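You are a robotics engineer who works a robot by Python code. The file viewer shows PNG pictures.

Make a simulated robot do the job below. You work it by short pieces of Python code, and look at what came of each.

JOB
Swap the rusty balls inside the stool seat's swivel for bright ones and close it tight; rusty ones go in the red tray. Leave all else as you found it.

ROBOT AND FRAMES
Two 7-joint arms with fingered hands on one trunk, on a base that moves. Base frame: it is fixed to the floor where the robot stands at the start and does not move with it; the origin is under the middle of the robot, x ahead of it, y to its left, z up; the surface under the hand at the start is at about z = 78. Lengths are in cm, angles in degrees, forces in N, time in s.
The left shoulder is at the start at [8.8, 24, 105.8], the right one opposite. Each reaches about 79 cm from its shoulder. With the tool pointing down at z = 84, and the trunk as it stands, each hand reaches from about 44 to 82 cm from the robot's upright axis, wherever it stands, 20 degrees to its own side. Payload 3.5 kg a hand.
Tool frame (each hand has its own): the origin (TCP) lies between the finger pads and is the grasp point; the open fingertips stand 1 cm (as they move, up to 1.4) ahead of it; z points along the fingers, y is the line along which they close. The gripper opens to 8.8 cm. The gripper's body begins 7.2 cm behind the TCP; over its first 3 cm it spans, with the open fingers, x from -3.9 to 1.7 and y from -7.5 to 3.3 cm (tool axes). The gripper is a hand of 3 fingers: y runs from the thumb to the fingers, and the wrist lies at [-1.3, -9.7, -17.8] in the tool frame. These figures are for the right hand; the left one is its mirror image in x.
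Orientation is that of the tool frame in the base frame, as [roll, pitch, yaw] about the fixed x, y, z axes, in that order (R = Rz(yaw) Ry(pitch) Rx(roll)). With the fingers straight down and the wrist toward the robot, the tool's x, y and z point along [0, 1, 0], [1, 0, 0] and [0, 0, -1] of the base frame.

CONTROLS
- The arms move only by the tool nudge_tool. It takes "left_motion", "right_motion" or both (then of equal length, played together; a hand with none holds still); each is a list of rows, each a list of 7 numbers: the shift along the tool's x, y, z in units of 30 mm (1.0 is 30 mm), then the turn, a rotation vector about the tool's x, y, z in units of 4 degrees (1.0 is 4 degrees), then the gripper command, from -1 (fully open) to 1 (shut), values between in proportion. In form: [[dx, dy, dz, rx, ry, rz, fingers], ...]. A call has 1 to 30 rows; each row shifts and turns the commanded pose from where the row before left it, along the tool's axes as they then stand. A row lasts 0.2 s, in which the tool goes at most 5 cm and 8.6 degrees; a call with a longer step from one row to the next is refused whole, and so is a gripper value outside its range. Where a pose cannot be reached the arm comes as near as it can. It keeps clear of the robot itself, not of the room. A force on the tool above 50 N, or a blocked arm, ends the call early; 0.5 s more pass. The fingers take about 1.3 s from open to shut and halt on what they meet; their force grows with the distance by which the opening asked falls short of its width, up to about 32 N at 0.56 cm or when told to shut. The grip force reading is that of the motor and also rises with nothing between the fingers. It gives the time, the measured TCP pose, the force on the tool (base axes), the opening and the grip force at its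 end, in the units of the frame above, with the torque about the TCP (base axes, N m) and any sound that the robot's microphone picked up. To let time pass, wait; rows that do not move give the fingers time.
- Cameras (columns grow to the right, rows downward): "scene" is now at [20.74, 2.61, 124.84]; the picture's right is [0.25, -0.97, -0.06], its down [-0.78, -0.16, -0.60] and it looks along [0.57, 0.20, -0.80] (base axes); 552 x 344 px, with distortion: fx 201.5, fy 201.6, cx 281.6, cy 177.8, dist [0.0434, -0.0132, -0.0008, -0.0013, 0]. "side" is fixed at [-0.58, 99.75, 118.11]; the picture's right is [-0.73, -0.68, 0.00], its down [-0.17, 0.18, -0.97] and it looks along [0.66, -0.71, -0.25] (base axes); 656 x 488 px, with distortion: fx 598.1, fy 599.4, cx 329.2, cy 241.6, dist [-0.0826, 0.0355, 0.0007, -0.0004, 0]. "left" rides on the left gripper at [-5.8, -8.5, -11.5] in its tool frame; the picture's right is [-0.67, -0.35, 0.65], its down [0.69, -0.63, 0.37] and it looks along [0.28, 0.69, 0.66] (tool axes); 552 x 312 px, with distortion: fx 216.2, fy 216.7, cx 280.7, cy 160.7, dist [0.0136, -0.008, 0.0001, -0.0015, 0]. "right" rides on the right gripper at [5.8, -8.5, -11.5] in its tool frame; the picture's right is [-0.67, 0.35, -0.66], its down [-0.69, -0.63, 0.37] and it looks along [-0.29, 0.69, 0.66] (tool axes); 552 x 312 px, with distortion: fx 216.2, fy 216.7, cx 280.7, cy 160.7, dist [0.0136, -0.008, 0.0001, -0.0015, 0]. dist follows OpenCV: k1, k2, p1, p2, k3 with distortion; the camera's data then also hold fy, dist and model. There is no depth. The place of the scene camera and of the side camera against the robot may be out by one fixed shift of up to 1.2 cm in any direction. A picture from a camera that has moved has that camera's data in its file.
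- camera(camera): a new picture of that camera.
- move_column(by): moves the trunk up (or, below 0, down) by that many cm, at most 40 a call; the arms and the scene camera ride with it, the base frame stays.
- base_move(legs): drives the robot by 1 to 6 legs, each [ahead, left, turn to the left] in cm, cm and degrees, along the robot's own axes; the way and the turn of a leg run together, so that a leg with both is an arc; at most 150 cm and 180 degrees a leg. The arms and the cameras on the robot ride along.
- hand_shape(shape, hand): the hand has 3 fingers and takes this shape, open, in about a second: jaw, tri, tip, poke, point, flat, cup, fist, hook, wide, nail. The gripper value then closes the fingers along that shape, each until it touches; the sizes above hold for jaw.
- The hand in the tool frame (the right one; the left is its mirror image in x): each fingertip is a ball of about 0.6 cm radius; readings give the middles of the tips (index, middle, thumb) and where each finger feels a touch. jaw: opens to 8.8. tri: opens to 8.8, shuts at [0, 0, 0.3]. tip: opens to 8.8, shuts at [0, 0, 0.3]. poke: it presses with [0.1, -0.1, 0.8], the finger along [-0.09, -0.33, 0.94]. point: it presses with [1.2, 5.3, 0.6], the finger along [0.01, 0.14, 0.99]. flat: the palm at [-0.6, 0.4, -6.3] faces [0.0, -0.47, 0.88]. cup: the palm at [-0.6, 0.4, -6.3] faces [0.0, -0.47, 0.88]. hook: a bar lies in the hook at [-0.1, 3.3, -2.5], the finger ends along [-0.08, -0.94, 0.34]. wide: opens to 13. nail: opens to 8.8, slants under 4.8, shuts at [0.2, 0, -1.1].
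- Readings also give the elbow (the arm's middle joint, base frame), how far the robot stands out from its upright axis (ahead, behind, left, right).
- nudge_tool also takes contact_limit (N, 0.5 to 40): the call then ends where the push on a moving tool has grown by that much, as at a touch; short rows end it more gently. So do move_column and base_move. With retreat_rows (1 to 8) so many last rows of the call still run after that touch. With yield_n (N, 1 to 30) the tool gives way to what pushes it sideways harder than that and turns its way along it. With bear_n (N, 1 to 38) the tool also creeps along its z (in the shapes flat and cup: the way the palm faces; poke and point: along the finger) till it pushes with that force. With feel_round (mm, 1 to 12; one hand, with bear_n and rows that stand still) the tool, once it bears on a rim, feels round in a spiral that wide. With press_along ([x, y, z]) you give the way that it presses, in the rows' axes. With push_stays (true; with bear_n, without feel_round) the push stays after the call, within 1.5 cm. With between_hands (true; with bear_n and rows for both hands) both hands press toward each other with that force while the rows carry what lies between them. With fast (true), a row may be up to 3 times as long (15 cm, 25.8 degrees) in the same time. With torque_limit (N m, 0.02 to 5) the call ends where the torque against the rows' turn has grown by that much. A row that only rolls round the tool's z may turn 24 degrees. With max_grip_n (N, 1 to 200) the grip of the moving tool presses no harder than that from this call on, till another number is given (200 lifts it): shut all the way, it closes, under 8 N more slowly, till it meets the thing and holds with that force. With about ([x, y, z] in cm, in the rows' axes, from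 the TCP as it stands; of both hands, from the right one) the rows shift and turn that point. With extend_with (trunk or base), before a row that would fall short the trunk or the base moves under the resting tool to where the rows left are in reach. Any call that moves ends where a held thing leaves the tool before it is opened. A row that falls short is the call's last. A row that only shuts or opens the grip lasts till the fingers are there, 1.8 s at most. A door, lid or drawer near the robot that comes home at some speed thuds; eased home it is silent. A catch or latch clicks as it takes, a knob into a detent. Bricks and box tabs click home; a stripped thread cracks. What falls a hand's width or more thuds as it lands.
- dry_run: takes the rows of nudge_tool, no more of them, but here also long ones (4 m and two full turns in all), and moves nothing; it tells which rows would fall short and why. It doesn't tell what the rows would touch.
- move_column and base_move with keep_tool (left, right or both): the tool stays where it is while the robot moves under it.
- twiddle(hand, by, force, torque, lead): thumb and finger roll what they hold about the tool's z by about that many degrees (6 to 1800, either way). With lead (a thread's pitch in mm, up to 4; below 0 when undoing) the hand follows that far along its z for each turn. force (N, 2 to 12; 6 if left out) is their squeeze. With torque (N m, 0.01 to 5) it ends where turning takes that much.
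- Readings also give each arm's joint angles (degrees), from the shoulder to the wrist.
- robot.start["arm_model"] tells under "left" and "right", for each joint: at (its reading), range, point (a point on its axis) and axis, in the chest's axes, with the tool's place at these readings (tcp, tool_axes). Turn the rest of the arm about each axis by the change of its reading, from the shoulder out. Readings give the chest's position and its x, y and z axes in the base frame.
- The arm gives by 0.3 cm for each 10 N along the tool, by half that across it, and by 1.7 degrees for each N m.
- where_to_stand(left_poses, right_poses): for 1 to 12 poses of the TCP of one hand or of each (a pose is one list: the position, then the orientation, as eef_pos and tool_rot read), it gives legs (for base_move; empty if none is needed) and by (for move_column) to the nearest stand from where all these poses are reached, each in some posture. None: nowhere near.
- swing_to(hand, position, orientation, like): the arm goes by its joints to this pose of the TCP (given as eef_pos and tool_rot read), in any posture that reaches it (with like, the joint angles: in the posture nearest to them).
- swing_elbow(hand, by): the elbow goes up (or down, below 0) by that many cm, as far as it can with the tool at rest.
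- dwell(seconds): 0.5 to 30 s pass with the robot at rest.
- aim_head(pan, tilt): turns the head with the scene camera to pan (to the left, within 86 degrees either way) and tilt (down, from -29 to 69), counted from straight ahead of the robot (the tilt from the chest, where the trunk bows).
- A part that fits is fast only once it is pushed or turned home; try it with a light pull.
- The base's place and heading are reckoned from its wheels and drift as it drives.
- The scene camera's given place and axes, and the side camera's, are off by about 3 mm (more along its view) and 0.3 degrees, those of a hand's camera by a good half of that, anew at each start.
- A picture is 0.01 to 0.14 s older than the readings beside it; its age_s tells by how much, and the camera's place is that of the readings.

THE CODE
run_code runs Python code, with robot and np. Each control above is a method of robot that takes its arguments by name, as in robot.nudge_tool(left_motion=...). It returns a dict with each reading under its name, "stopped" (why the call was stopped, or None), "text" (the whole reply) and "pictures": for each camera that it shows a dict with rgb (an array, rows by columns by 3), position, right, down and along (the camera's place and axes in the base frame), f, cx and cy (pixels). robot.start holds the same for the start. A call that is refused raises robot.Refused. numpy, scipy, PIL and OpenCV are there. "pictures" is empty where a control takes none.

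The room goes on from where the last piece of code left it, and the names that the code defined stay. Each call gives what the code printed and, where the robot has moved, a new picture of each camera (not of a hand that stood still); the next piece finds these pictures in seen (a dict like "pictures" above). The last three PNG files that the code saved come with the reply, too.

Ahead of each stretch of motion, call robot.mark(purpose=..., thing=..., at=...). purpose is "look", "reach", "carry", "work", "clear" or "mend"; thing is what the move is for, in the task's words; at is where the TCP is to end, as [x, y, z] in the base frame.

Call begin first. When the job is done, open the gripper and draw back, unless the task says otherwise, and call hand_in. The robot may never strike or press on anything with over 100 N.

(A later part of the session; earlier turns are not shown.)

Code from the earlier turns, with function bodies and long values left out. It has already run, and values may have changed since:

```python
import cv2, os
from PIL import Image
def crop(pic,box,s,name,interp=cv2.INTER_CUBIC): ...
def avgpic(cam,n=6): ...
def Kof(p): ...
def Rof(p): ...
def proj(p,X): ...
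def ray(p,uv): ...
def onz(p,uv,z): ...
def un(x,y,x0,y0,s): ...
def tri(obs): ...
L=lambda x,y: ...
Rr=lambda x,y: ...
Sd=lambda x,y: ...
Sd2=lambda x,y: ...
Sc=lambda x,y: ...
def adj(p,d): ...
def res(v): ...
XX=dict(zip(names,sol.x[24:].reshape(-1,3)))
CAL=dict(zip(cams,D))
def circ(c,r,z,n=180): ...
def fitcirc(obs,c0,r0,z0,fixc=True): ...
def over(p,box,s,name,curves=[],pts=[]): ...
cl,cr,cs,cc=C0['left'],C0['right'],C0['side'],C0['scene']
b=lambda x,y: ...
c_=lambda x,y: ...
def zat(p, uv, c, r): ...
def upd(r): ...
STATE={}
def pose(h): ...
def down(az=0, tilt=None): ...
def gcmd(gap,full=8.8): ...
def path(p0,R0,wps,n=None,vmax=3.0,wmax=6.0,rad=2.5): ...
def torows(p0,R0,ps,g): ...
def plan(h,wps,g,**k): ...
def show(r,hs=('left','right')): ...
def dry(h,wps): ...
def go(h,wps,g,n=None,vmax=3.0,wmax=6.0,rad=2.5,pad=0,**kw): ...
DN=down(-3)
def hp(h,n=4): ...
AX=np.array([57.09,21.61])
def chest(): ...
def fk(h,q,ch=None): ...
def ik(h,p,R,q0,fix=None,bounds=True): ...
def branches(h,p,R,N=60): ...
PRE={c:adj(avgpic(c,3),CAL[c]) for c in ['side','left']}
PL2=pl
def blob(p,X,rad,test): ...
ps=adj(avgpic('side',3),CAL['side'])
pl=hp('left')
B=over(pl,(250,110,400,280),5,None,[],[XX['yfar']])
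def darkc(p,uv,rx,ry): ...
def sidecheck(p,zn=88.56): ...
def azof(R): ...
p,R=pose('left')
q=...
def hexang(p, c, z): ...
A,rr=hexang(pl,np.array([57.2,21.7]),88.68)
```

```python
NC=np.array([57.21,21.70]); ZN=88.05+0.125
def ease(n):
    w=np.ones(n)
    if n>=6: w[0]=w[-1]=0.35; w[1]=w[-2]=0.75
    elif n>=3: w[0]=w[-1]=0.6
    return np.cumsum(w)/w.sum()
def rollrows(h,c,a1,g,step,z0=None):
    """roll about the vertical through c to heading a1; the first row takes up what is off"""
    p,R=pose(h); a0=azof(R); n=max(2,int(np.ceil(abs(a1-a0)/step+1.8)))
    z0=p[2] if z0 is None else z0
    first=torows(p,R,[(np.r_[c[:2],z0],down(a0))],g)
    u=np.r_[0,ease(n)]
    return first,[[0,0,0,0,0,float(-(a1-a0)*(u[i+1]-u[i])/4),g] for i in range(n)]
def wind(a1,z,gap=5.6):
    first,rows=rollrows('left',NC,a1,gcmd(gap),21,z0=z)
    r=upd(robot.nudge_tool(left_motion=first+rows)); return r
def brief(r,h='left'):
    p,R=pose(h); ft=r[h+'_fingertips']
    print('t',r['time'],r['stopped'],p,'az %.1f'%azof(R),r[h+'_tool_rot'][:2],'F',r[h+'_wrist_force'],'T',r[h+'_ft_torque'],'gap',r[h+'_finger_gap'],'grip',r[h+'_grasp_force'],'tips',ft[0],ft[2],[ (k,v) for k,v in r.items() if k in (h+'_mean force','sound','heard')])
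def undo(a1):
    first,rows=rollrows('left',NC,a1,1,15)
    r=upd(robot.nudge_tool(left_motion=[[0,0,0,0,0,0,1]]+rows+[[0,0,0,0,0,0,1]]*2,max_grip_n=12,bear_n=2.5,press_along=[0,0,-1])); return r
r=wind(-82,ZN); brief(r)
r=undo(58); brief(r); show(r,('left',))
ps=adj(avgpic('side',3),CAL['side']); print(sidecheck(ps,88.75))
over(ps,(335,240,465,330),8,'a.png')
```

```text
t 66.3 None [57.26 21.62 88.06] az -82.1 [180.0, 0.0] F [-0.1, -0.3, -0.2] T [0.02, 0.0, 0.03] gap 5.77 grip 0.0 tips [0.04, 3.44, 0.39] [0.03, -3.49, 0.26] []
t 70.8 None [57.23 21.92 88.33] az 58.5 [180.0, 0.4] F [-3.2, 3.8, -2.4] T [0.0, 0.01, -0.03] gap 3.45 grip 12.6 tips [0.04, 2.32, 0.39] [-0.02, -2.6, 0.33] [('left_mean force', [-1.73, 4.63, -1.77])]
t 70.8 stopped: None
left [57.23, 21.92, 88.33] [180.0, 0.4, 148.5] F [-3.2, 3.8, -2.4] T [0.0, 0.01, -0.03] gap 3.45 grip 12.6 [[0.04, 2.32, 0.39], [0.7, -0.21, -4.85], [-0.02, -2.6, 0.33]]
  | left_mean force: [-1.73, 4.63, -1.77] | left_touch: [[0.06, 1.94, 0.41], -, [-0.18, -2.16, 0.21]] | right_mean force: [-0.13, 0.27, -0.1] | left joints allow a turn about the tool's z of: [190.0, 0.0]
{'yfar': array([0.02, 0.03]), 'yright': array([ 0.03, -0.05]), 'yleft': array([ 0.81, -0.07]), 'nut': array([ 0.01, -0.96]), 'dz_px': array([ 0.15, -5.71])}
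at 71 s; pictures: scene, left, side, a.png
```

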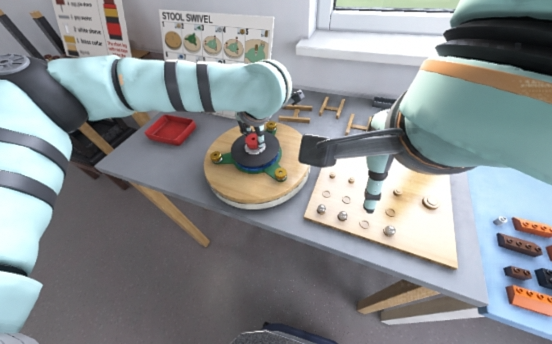

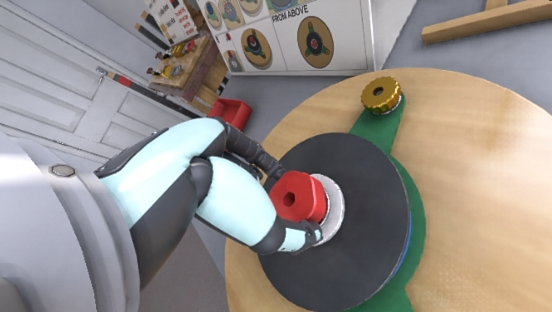

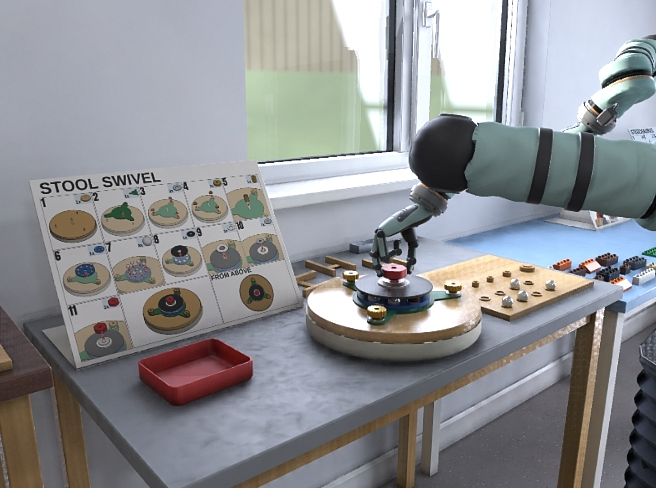

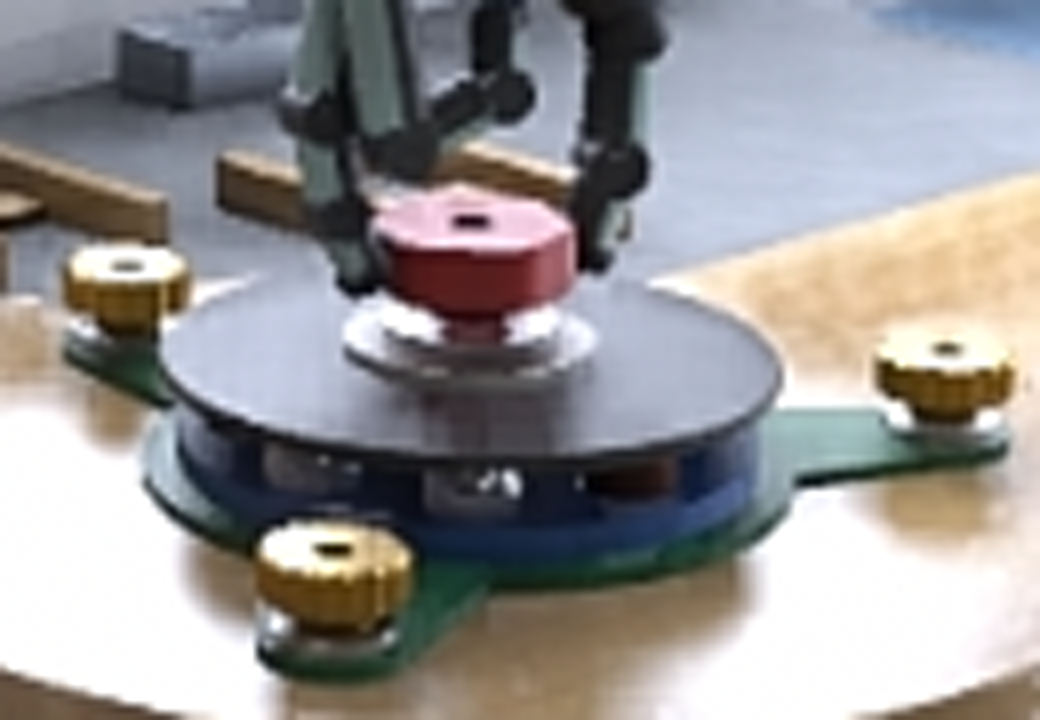

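```python
NC=np.array([57.18,21.76]); turns=1.39
def wind(a1,z,gap=5.6):
    first,rows=rollrows('left',NC,a1,gcmd(gap),21,z0=z)
    r=upd(robot.nudge_tool(left_motion=[[0,0,0,0,0,0,gcmd(gap)]]+first+rows)); return r
def nutrise(guess):
    p=adj(avgpic('side',2),CAL['side']); s=sidecheck(p,88.56+guess)
    return -s['nut'][1]/5.71,max(np.abs(s['yfar']).max(),np.abs(s['yright']).max()),p
def undo_loop(n):
    global turns,ps
    for i in range(n):
        z=88.08+0.125*turns
        r=wind(-122,z); p0=pose('left')[0]; brief(r)
        if r['stopped']: return 'stop'
        r=undo(58); brief(r); turns+=0.5
        rise,mv,ps=nutrise(0.125*turns); dz=pose('left')[0][2]-p0[2]
        print('   turns %.2f expect %.3f rise %.3f seat %.2f dz %.2f'%(turns,.125*turns,rise,mv,dz))
        if r['stopped'] or dz>0.7 or abs(rise-.125*turns)>0.08 or mv>0.6: return 'check'
print(undo_loop(4))
over(ps,(335,230,465,330),8,'a.png')
```

```text
t 75.1 None [57.28 21.46 88.23] az -122.6 [179.6, 0.1] F [-0.2, 0.1, -0.4] T [-0.05, -0.03, 0.01] gap 5.86 grip 0.0 tips [-0.01, 3.39, 0.37] [0.05, -3.58, 0.3] []
t 79.9 None [57.24 21.82 88.41] az 58.3 [-179.7, -0.5] F [-7.4, 8.5, -2.9] T [0.05, 0.01, 0.01] gap 3.57 grip 12.5 tips [0.11, 2.42, 0.33] [0.11, -2.5, 0.16] [('left_mean force', [-5.89, 9.28, -1.26])]
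   turns 1.89 expect 0.236 rise 0.230 seat 0.04 dz 0.18
t 83.8 None [57.32 21.41 88.5 ] az -122.3 [-179.8, -0.1] F [0.2, 0.8, -0.3] T [0.0, 0.01, -0.01] gap 5.66 grip 0.1 tips [0.05, 3.32, 0.29] [0.0, -3.46, 0.21] []
t 88.9 None [57.13 21.87 88.68] az 58.3 [179.9, 0.2] F [-3.4, 9.5, -3.7] T [0.02, -0.01, -0.03] gap 3.36 grip 12.0 tips [0.09, 2.45, 0.38] [0.05, -2.38, 0.28] [('left_mean force', [-4.37, 9.61, -1.68])]
   turns 2.39 expect 0.299 rise 0.289 seat 0.05 dz 0.18
t 92.8 None [57.22 21.26 88.61] az -122.2 [179.7, -0.1] F [0.6, -0.3, 0.7] T [-0.02, 0.0, 0.02] gap 5.88 grip 0.0 tips [-0.01, 3.36, 0.4] [-0.11, -3.56, 0.31] []
t 98.5 None [57.21 21.79 88.78] az 58.2 [179.6, -0.2] F [-3.7, 11.7, -3.6] T [0.03, 0.0, -0.04] gap 3.24 grip 11.9 tips [0.16, 2.41, 0.41] [0.43, -2.54, 0.12] [('left_mean force', [-2.97, 12.07, -3.42])]
   turns 2.89 expect 0.361 rise 0.352 seat 0.07 dz 0.17
t 102.3 None [57.24 21.19 88.73] az -122.3 [179.4, -0.4] F [-0.2, -0.2, 0.2] T [-0.03, 0.02, 0.01] gap 5.56 grip 0.1 tips [0.04, 3.41, 0.31] [0.01, -3.47, 0.2] []
t 107.7 None [57.32 21.52 89.  ] az 58.0 [-179.9, 0.1] F [3.2, 7.7, -3.5] T [0.01, -0.03, -0.04] gap 3.5 grip 11.6 tips [-0.06, 2.37, 0.44] [-0.13, -2.49, 0.16] [('left_mean force', [2.15, 8.53, -2.52])]
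   turns 3.39 expect 0.424 rise 0.436 seat 0.07 dz 0.27
None
at 108 s; pictures: scene, left, side, a.png
```

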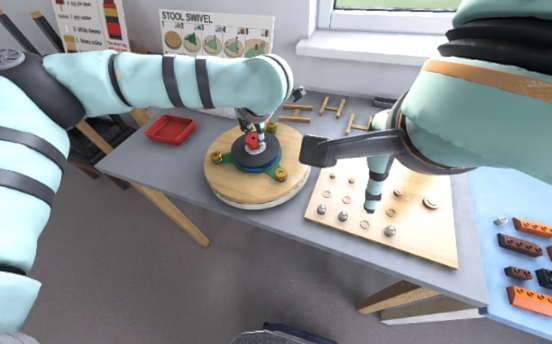

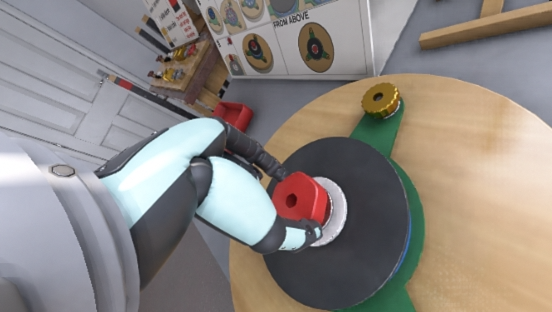

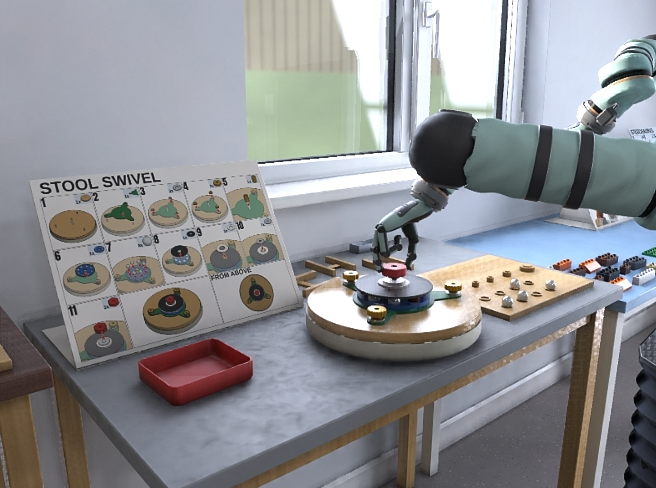

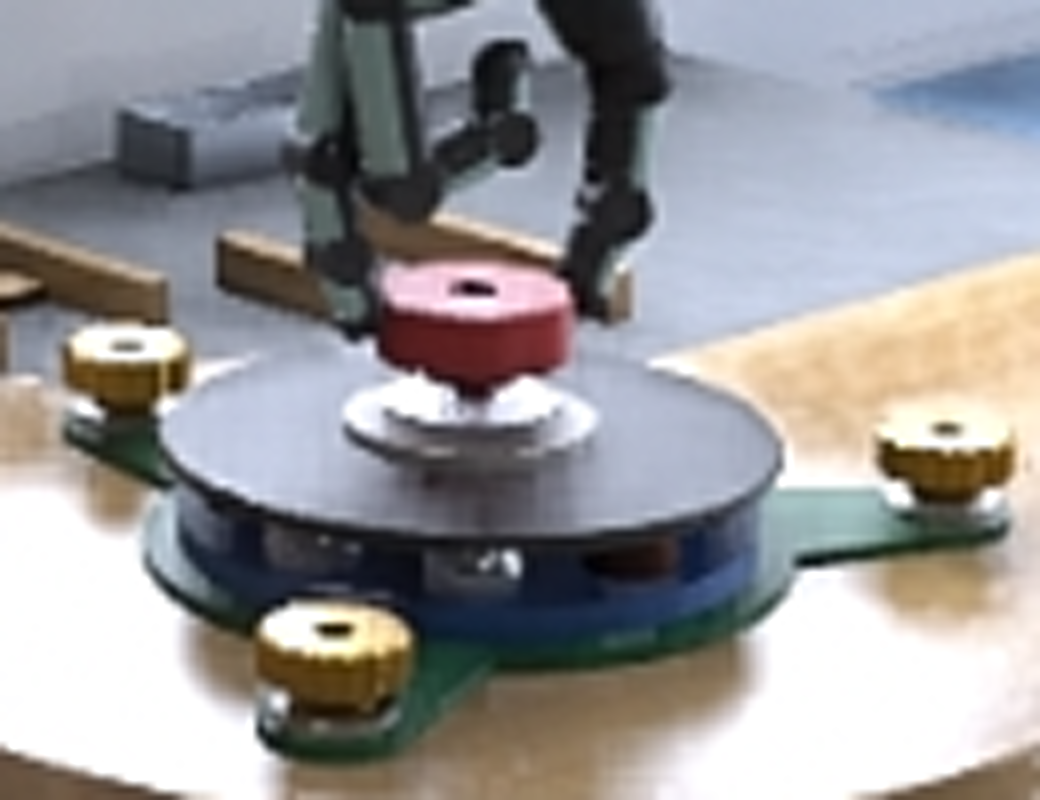

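```python
def wind2(a1,shift,gap=5.6,h='left'):
    p,R=pose(h); g=gcmd(gap)
    _,rows=rollrows(h,NC,a1,g,21)
    first=torows(p,R,[(p+np.array(shift),R)],g)
    return upd(robot.nudge_tool(**{h+'_motion':[[0,0,0,0,0,0,g]]+first+rows}))
def undo_loop(n,sh=(0,0)):
    global turns,ps
    for i in range(n):
        z=88.08+0.125*turns
        dzc=z-(pose('left')[0][2]+0.2)
        r=wind2(-122,[sh[0],sh[1],dzc]); sh=(0,0); p0=pose('left')[0]; brief(r)
        if r['stopped']: return 'stop'
        r=undo(58); brief(r); turns+=0.5
        rise,mv,ps=nutrise(0.125*turns); dz=pose('left')[0][2]-p0[2]
        print('   turns %.2f expect %.3f rise %.3f seat %.2f dz %.2f'%(turns,.125*turns,rise,mv,dz))
        if r['stopped'] or dz>0.7 or abs(rise-.125*turns)>0.08 or mv>0.6 or np.hypot(*r['left_wrist_force'][:2])>12: return 'check'
print(undo_loop(3,(-0.02,0.5)))
over(ps,(335,230,465,330),8,'a.png')
```

```text
t 111.9 None [57.32 21.81 88.48] az -121.9 [179.8, -0.3] F [-0.1, -0.2, -0.1] T [-0.01, -0.02, 0.01] gap 5.67 grip 0.1 tips [0.02, 3.35, 0.43] [-0.04, -3.5, 0.28] []
t 116.9 None [57.3  21.85 88.66] az 58.2 [-179.7, 0.6] F [-2.2, 2.5, -2.3] T [-0.03, -0.01, 0.02] gap 3.61 grip 11.6 tips [0.05, 2.31, 0.29] [-0.03, -2.58, 0.18] [('left_mean force', [-2.07, 1.87, -2.18])]
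   turns 3.89 expect 0.486 rise 0.513 seat 0.02 dz 0.18
t 121.0 None [57.23 21.81 88.26] az -122.4 [179.4, -0.3] F [0.0, 0.3, -0.4] T [-0.01, 0.01, 0.03] gap 5.56 grip 0.1 tips [0.07, 3.28, 0.35] [0.12, -3.49, 0.25] []
t 125.8 None [57.21 21.89 89.08] az 58.0 [-179.9, 0.4] F [-0.2, -0.2, 0.3] T [-0.04, -0.01, 0.02] gap 3.22 grip 12.0 tips [-0.08, 2.22, 0.3] [-0.08, -2.26, 0.28] [('left_mean force', [-0.13, -0.2, -0.45])]
   turns 4.39 expect 0.549 rise 0.338 seat 0.03 dz 0.82
check
at 126 s; pictures: scene, side, a.png
```

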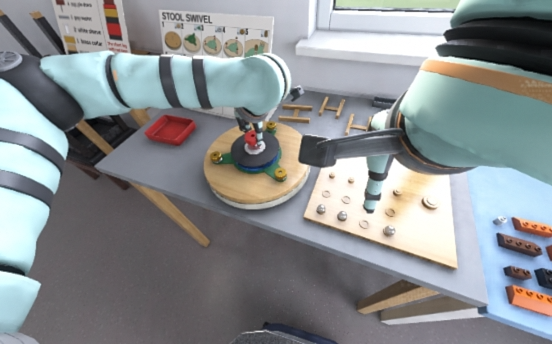

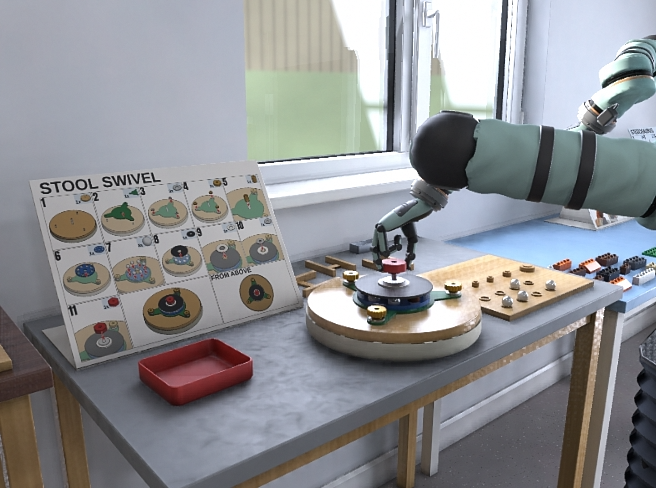

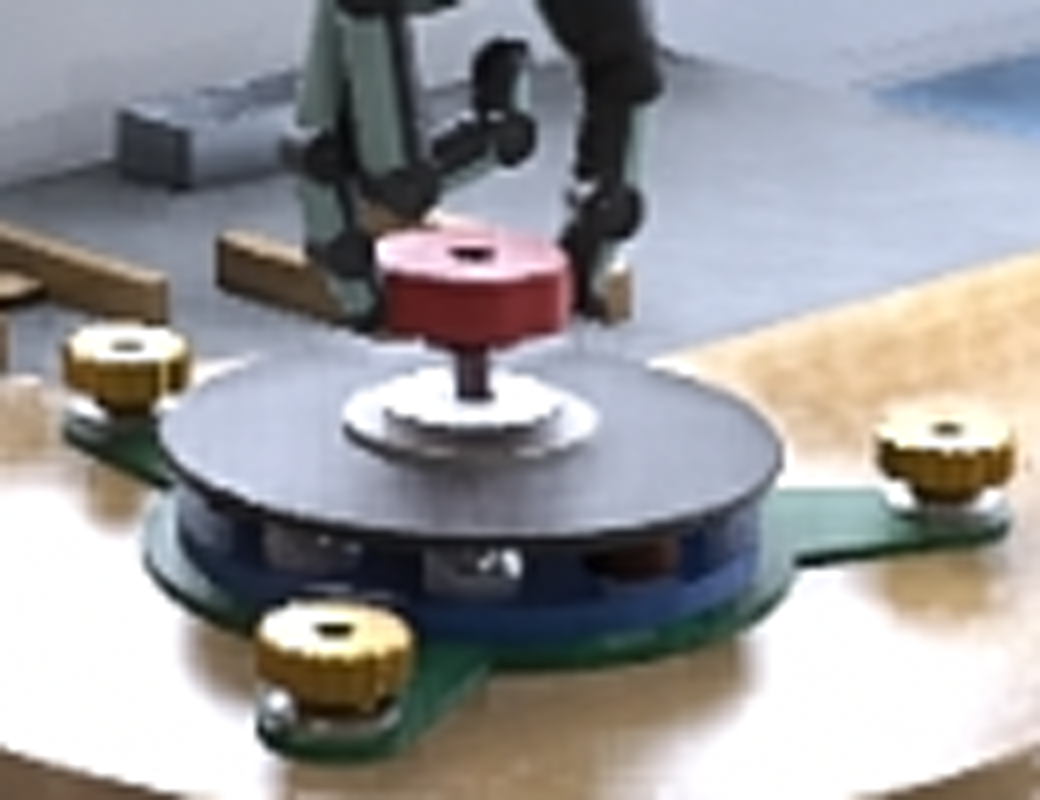

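```python
NUTREF={'pose':pose('left'),'pic':hp('left'),'side':ps,'tips':STATE['left_fingertips'],'q':STATE['left_joint angles']}
rise,mv,_=nutrise(1.2); print('rise',rise)
print('table edge',[onz(cc,Sc(*q),78.05) for q in [(0,728),(300,828),(680,945),(1100,1105)]])
print('table edge side',[onz(cs,q,78.05) for q in [(172,487),(400,395),(618,290)]])
o=[(cl,L(*q)) for q in [(850,84),(82,660),(1335,450),(500,157),(600,1040)]]+[(cs,Sd2(*q)) for q in [(124,380),(905,400),(520,507)]]
print('seat top',fitcirc(o,AX,14.5,83.3))
over(NUTREF['pic'],(240,120,420,312),6,'a.png',[circ([57.2,21.75],0.5,88.56+rise),circ([57.2,21.75],2.72,86.25),circ([57.2,21.75],1.8,86.5)])
over(ps,(365,245,425,305),20,'b.png',[circ(AX,1.8,86.5),circ(AX,2.72,86.25),circ(AX,.4,86.5)])
print(dry('left',[([57.2,21.8,93],down(58)),([57,42,90],down(-2)),([57,42,79.5],down(-2))]))
```

```text
rise 1.21730563168727
table edge [array([44.6 , 54.75, 78.05]), array([41.55, 29.18, 78.05]), array([39.21,  3.62, 78.05]), array([ 35.92, -17.78,  78.05])]
table edge side [array([47.55, 71.98, 78.05]), array([41.76, 40.09, 78.05]), array([ 33.87, -25.26,  78.05])]
seat top (array([14.64, 83.07]), array([-0.26, -0.77,  0.36, -0.38, -0.61,  0.32,  0.94, -0.61]))
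every row is in reach
left fingertips at the last pose, as now bent (base frame): [[59.1, 41.8, 79.3], [56.7, 42.6, 84.6], [54.6, 42.0, 79.4]]
at 126 s; pictures: scene, side, a.png, b.png
```

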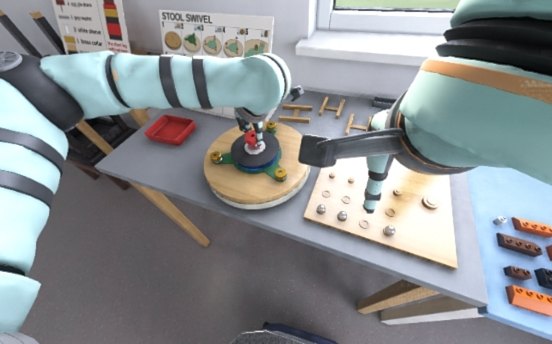

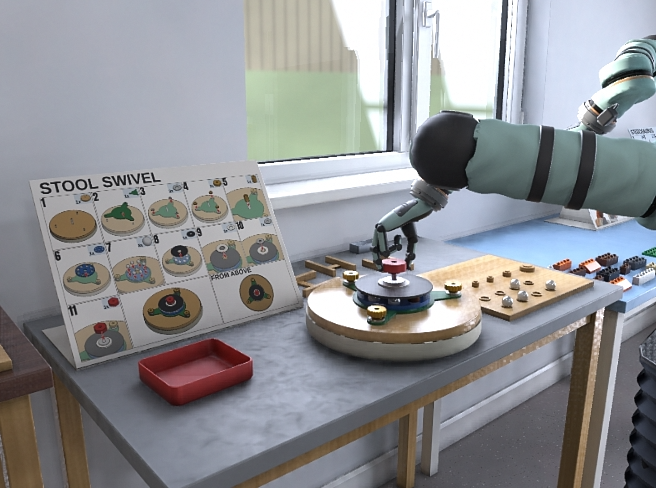

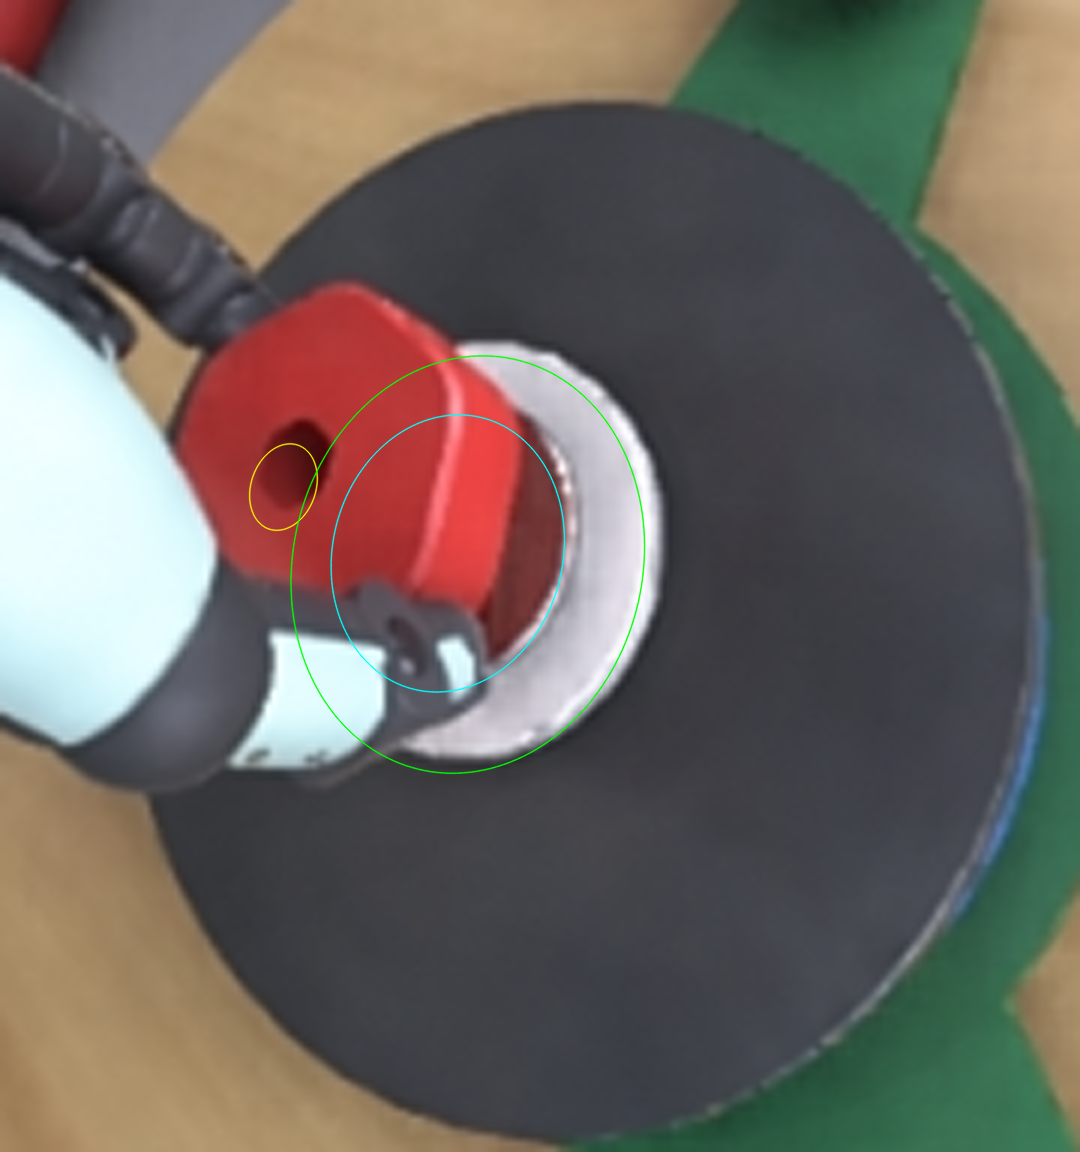

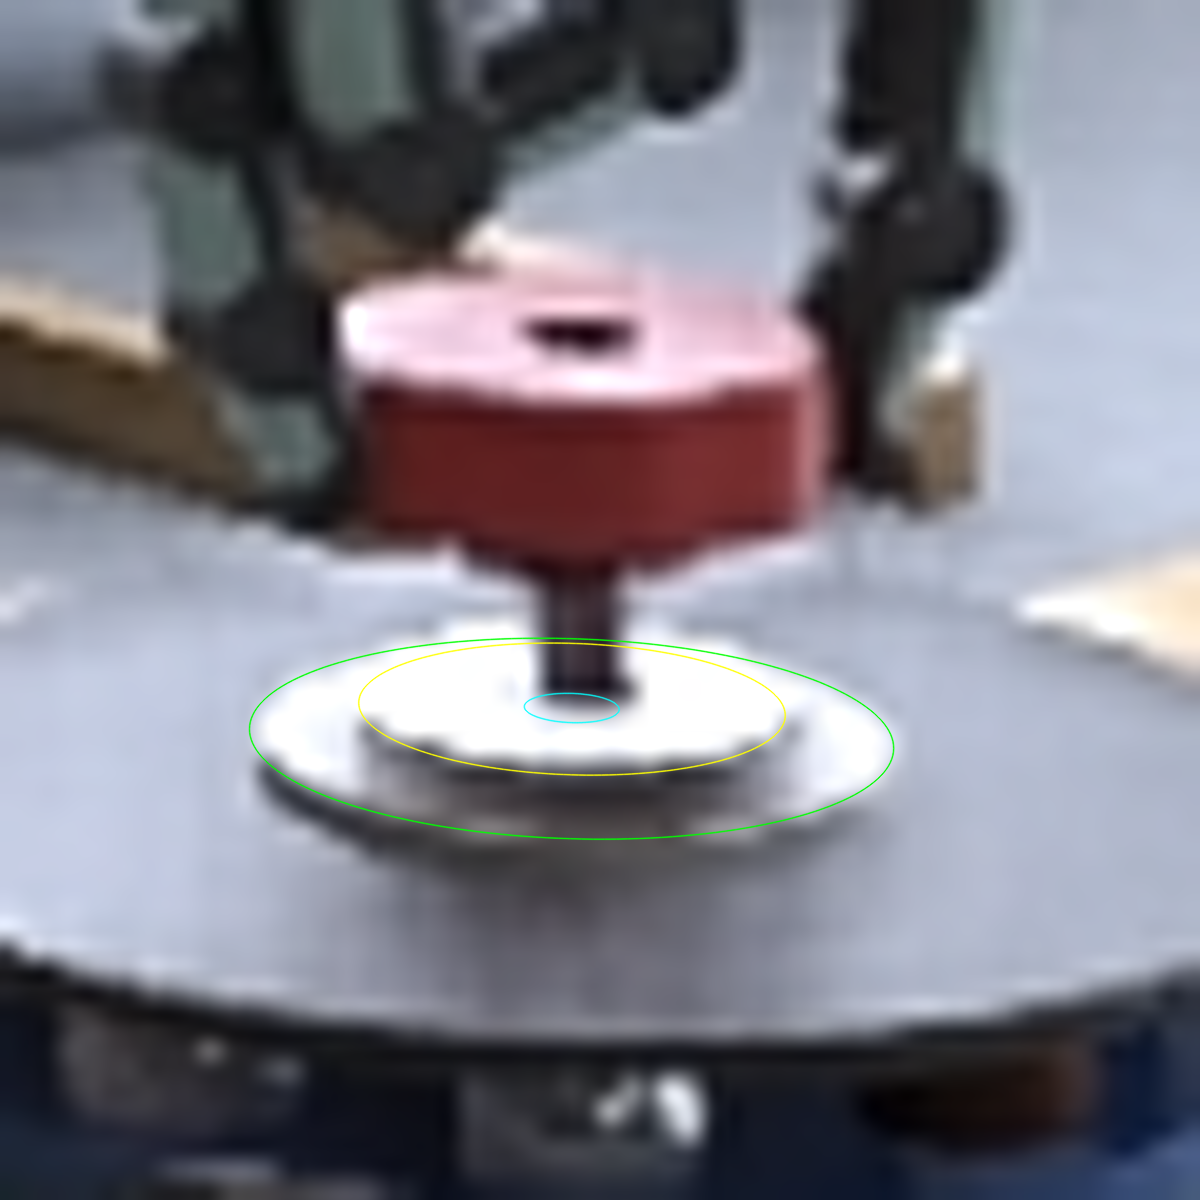

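```python
robot.mark(purpose='carry',thing='red nut of the swivel (set aside)',at=[54,43,79.5])
p,R=pose('left')
ps_=path(p,R,[(p+[0,0,2.0],R)],n=3)
ps_+=path(ps_[-1][0],R,[(p+[0,0,4.0],R),([54,43,91],down(-2)),([54,43,80.6],down(-2))],vmax=3.0,wmax=7,rad=4)
r=upd(robot.nudge_tool(left_motion=torows(p,R,ps_,1))); brief(r)
pl=hp('left'); ps=adj(avgpic('side',3),CAL['side'])
uv=proj(ps,[54,43,80])[0].astype(int)
over(ps,(uv[0]-40,uv[1]-45,uv[0]+40,uv[1]+30),12,'a.png',[circ([54,43],1.1,78.05)])
over(ps,(365,245,425,305),16,'b.png')
```

```text
t 129.7 None [53.81 43.04 80.66] az -1.7 [-179.8, 0.0] F [-0.4, 0.6, -0.2] T [0.03, 0.02, -0.02] gap 3.23 grip 11.8 tips [-0.08, 2.22, 0.3] [-0.12, -2.29, 0.35] []
at 130 s; pictures: scene, left, side, a.png, b.png
```

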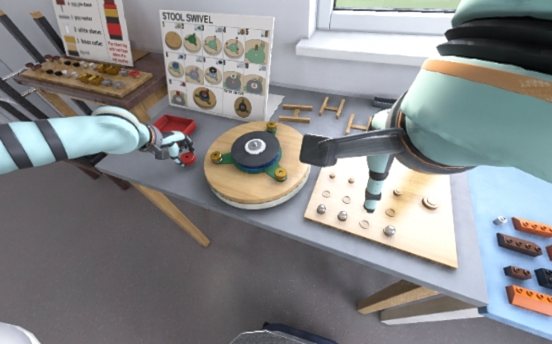

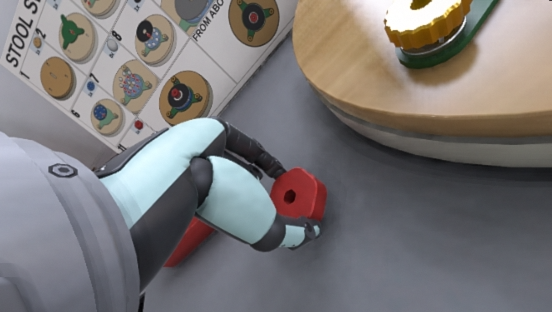

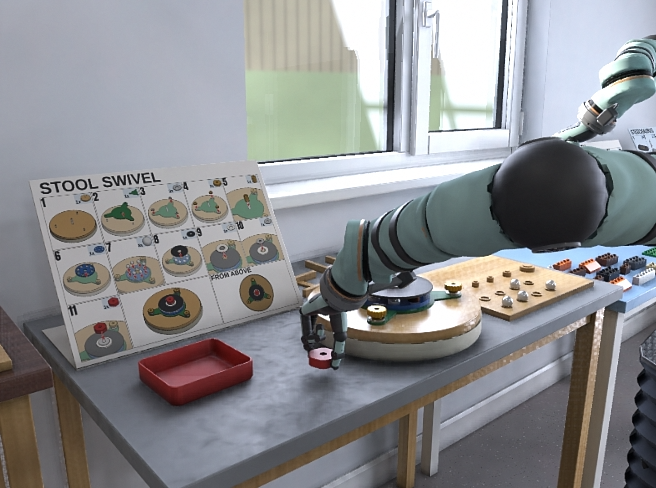

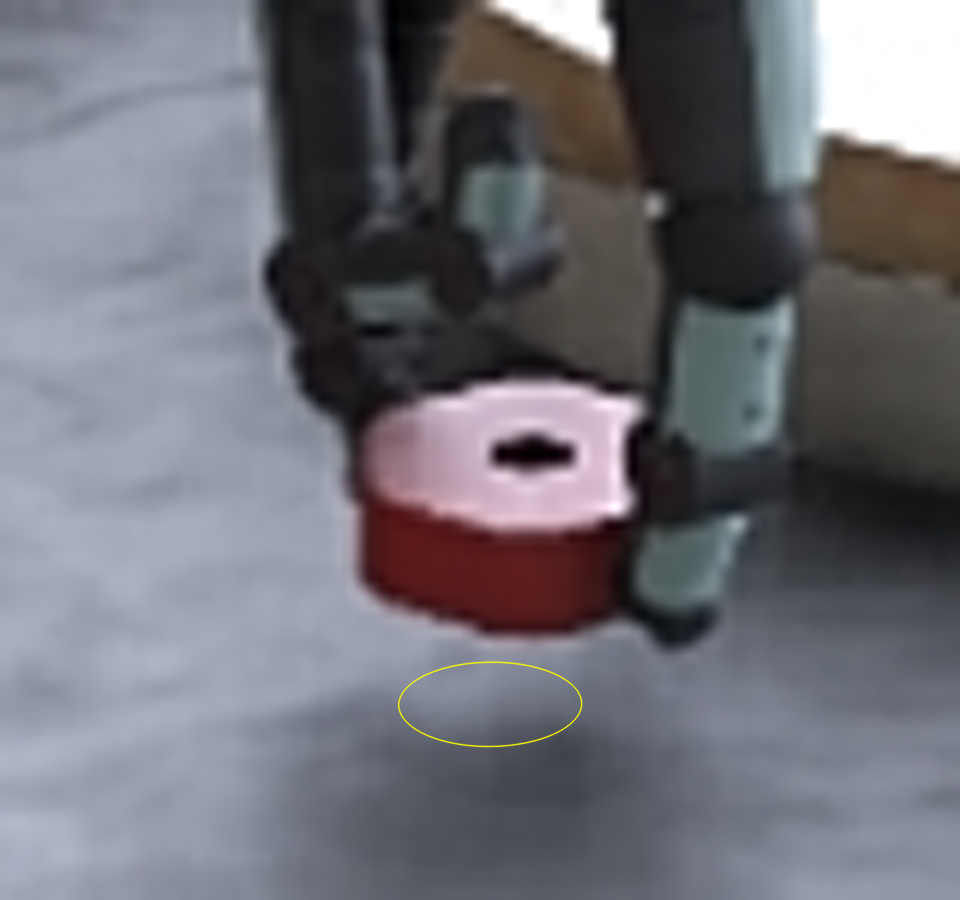

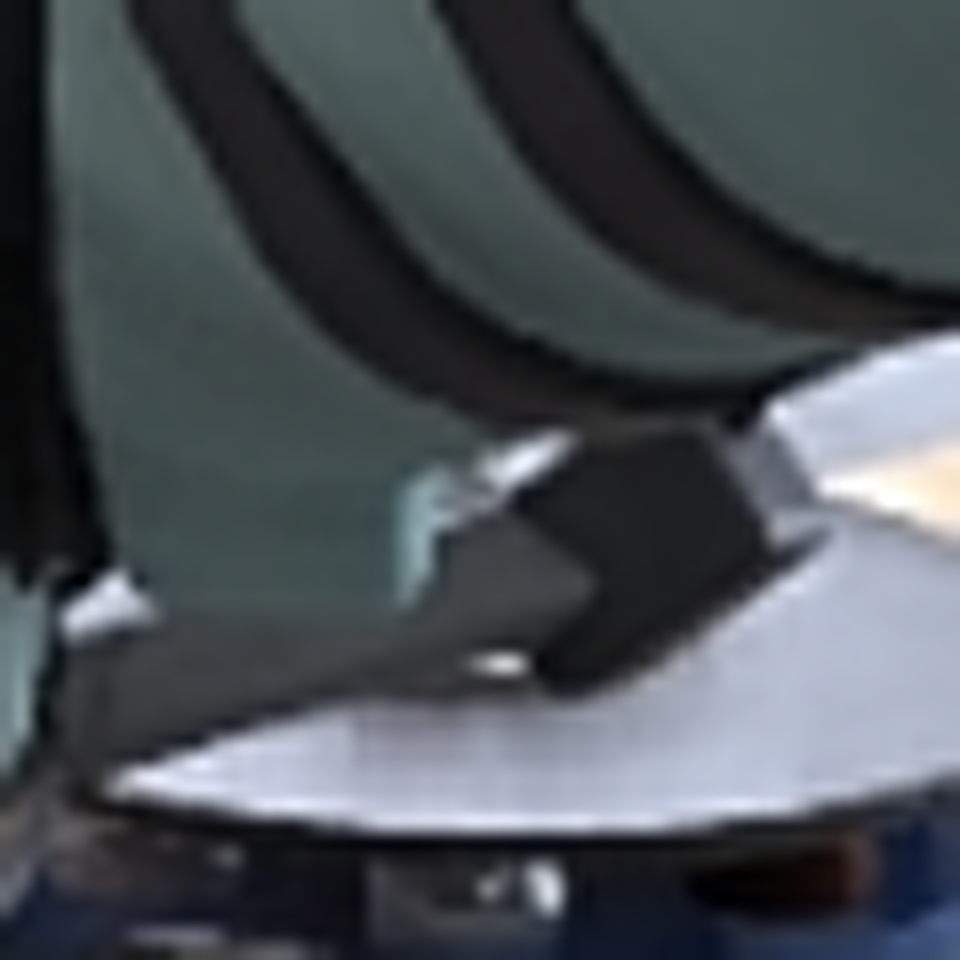

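```python
SHEET=pl
r=upd(robot.nudge_tool(left_motion=[[0,0,0.3/3,0,0,0,1]]*7,contact_limit=2.5)); brief(r)
NUTSET=pose('left')
if r['stopped'] and NUTSET[0][2]<80:
    robot.mark(purpose='clear',thing='red nut of the swivel',at=[53,43,93])
    p,R=pose('left'); g=gcmd(5.8)
    rows=[[0,0,0,0,0,0,g]]+plan('left',[(p+[0,0,5],R),([53,43,93],down(0))],g)
    r=upd(robot.nudge_tool(left_motion=rows)); brief(r)
crop(SHEET,(0,0,300,160),5,'a.png')
ps=adj(avgpic('side',3),CAL['side'])
over(ps,(290,240,470,385),8,'b.png')
```

```text
t 131.5 stopped in row 6 (left hand): the force on the tool changed by as much as was asked; the commanded pose now lies on the row's line, as far along as the tool got [53.93 43.05 79.37] az -1.7 [-179.9, 0.0] F [-0.2, -0.1, 1.0] T [0.01, 0.0, 0.0] gap 3.31 grip 11.8 tips [-0.08, 2.22, 0.3] [-0.12, -2.29, 0.35] []
t 134.6 None [53.04 42.81 93.05] az -0.3 [-179.9, -0.1] F [-1.2, -0.4, -0.5] T [0.0, -0.04, -0.03] gap 5.87 grip 0.1 tips [0.03, 3.32, 0.22] [0.06, -3.56, 0.36] []
at 135 s; pictures: scene, left, side, a.png, b.png
```

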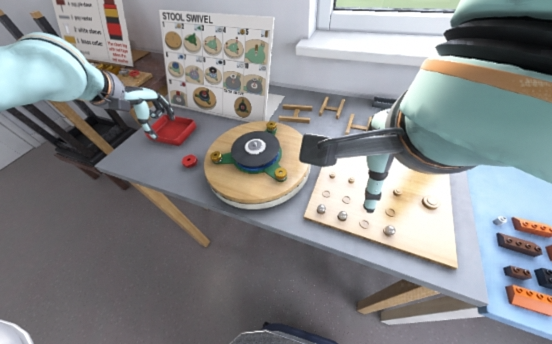

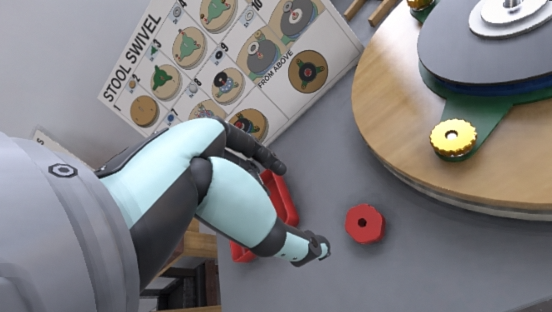

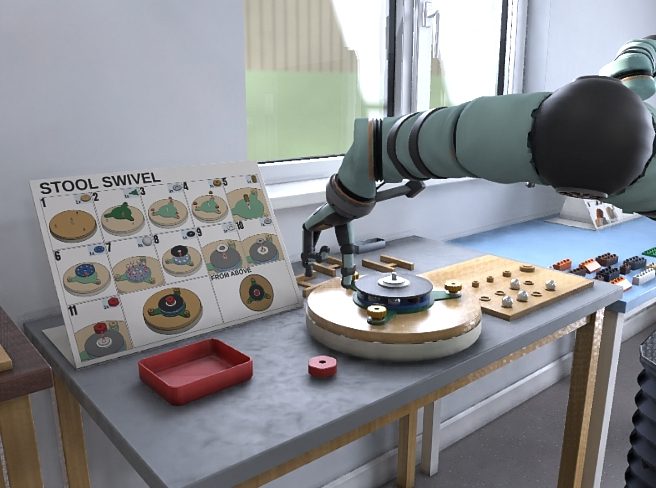

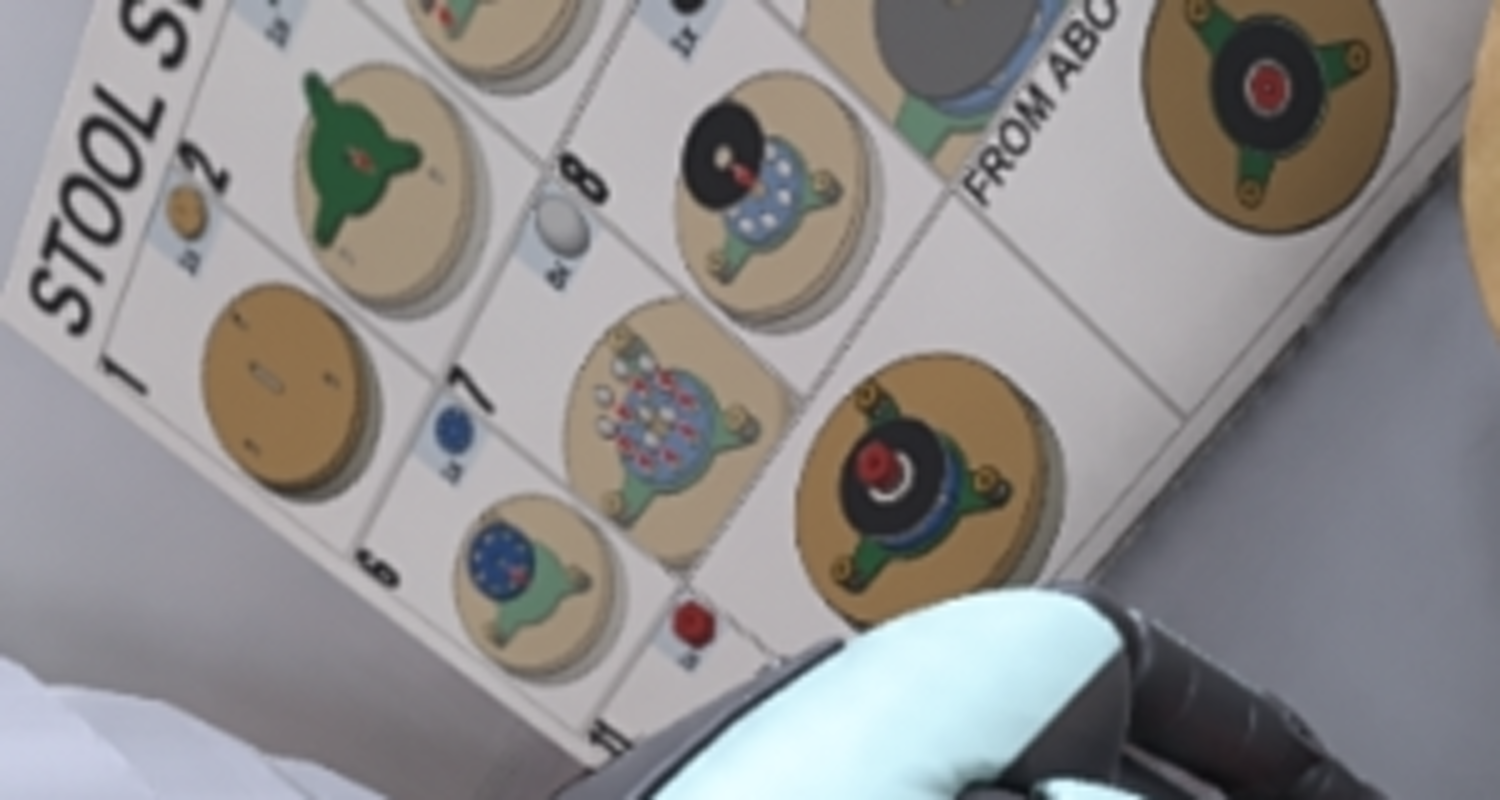

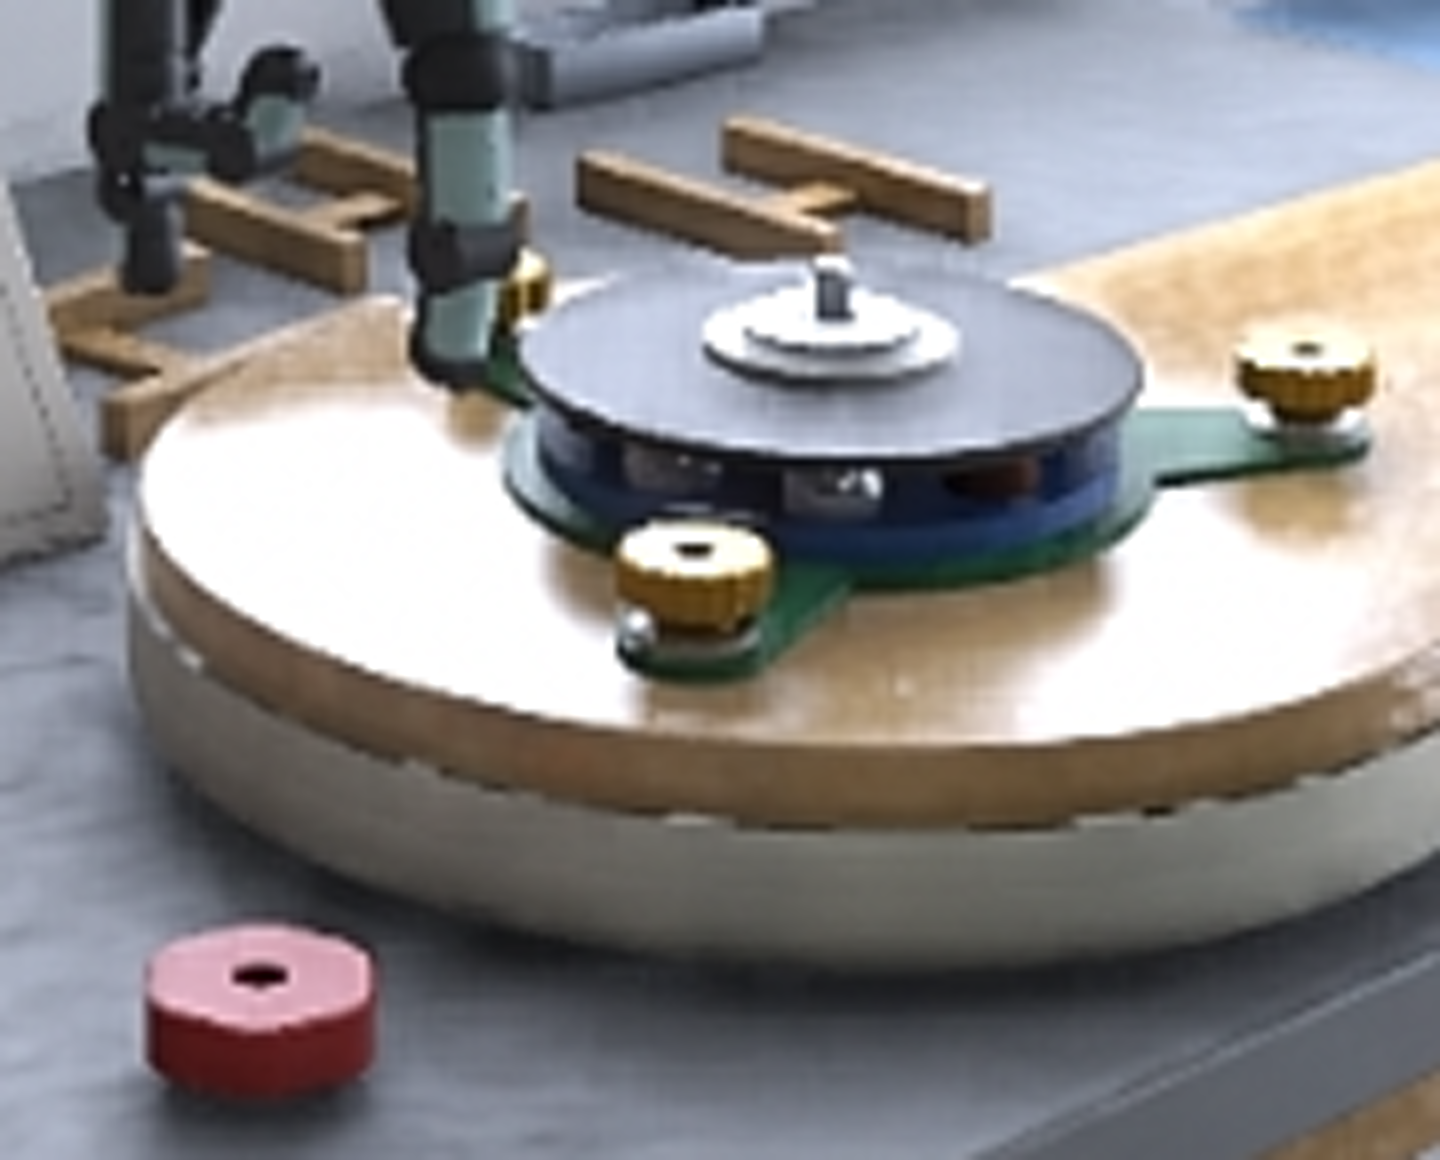

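```python
pl=hp('left'); PL3=pl
over(pl,(440,0,552,70),12,'a.png')
over(ps,(375,260,415,295),30,'b.png',[circ(AX,0.4,87.8)])
robot.mark(purpose='reach',thing='dark top plate of the swivel',at=[57.1,21.65,84.7])
r=upd(robot.hand_shape(shape='wide',hand='right')); show(r,('right',))
```

```text
t 135.5 stopped: None
right [40.39, -2.85, 101.65] [-179.9, 0.2, 90.0] F [-0.9, 0.4, -0.1] T [0.04, 0.01, -0.01] gap 12.72 grip 0.0 [[0.51, 7.09, -1.07], [-0.87, 7.0, -1.06], [-0.08, -6.98, -1.22]]
at 136 s; pictures: scene, right, side, a.png, b.png
```

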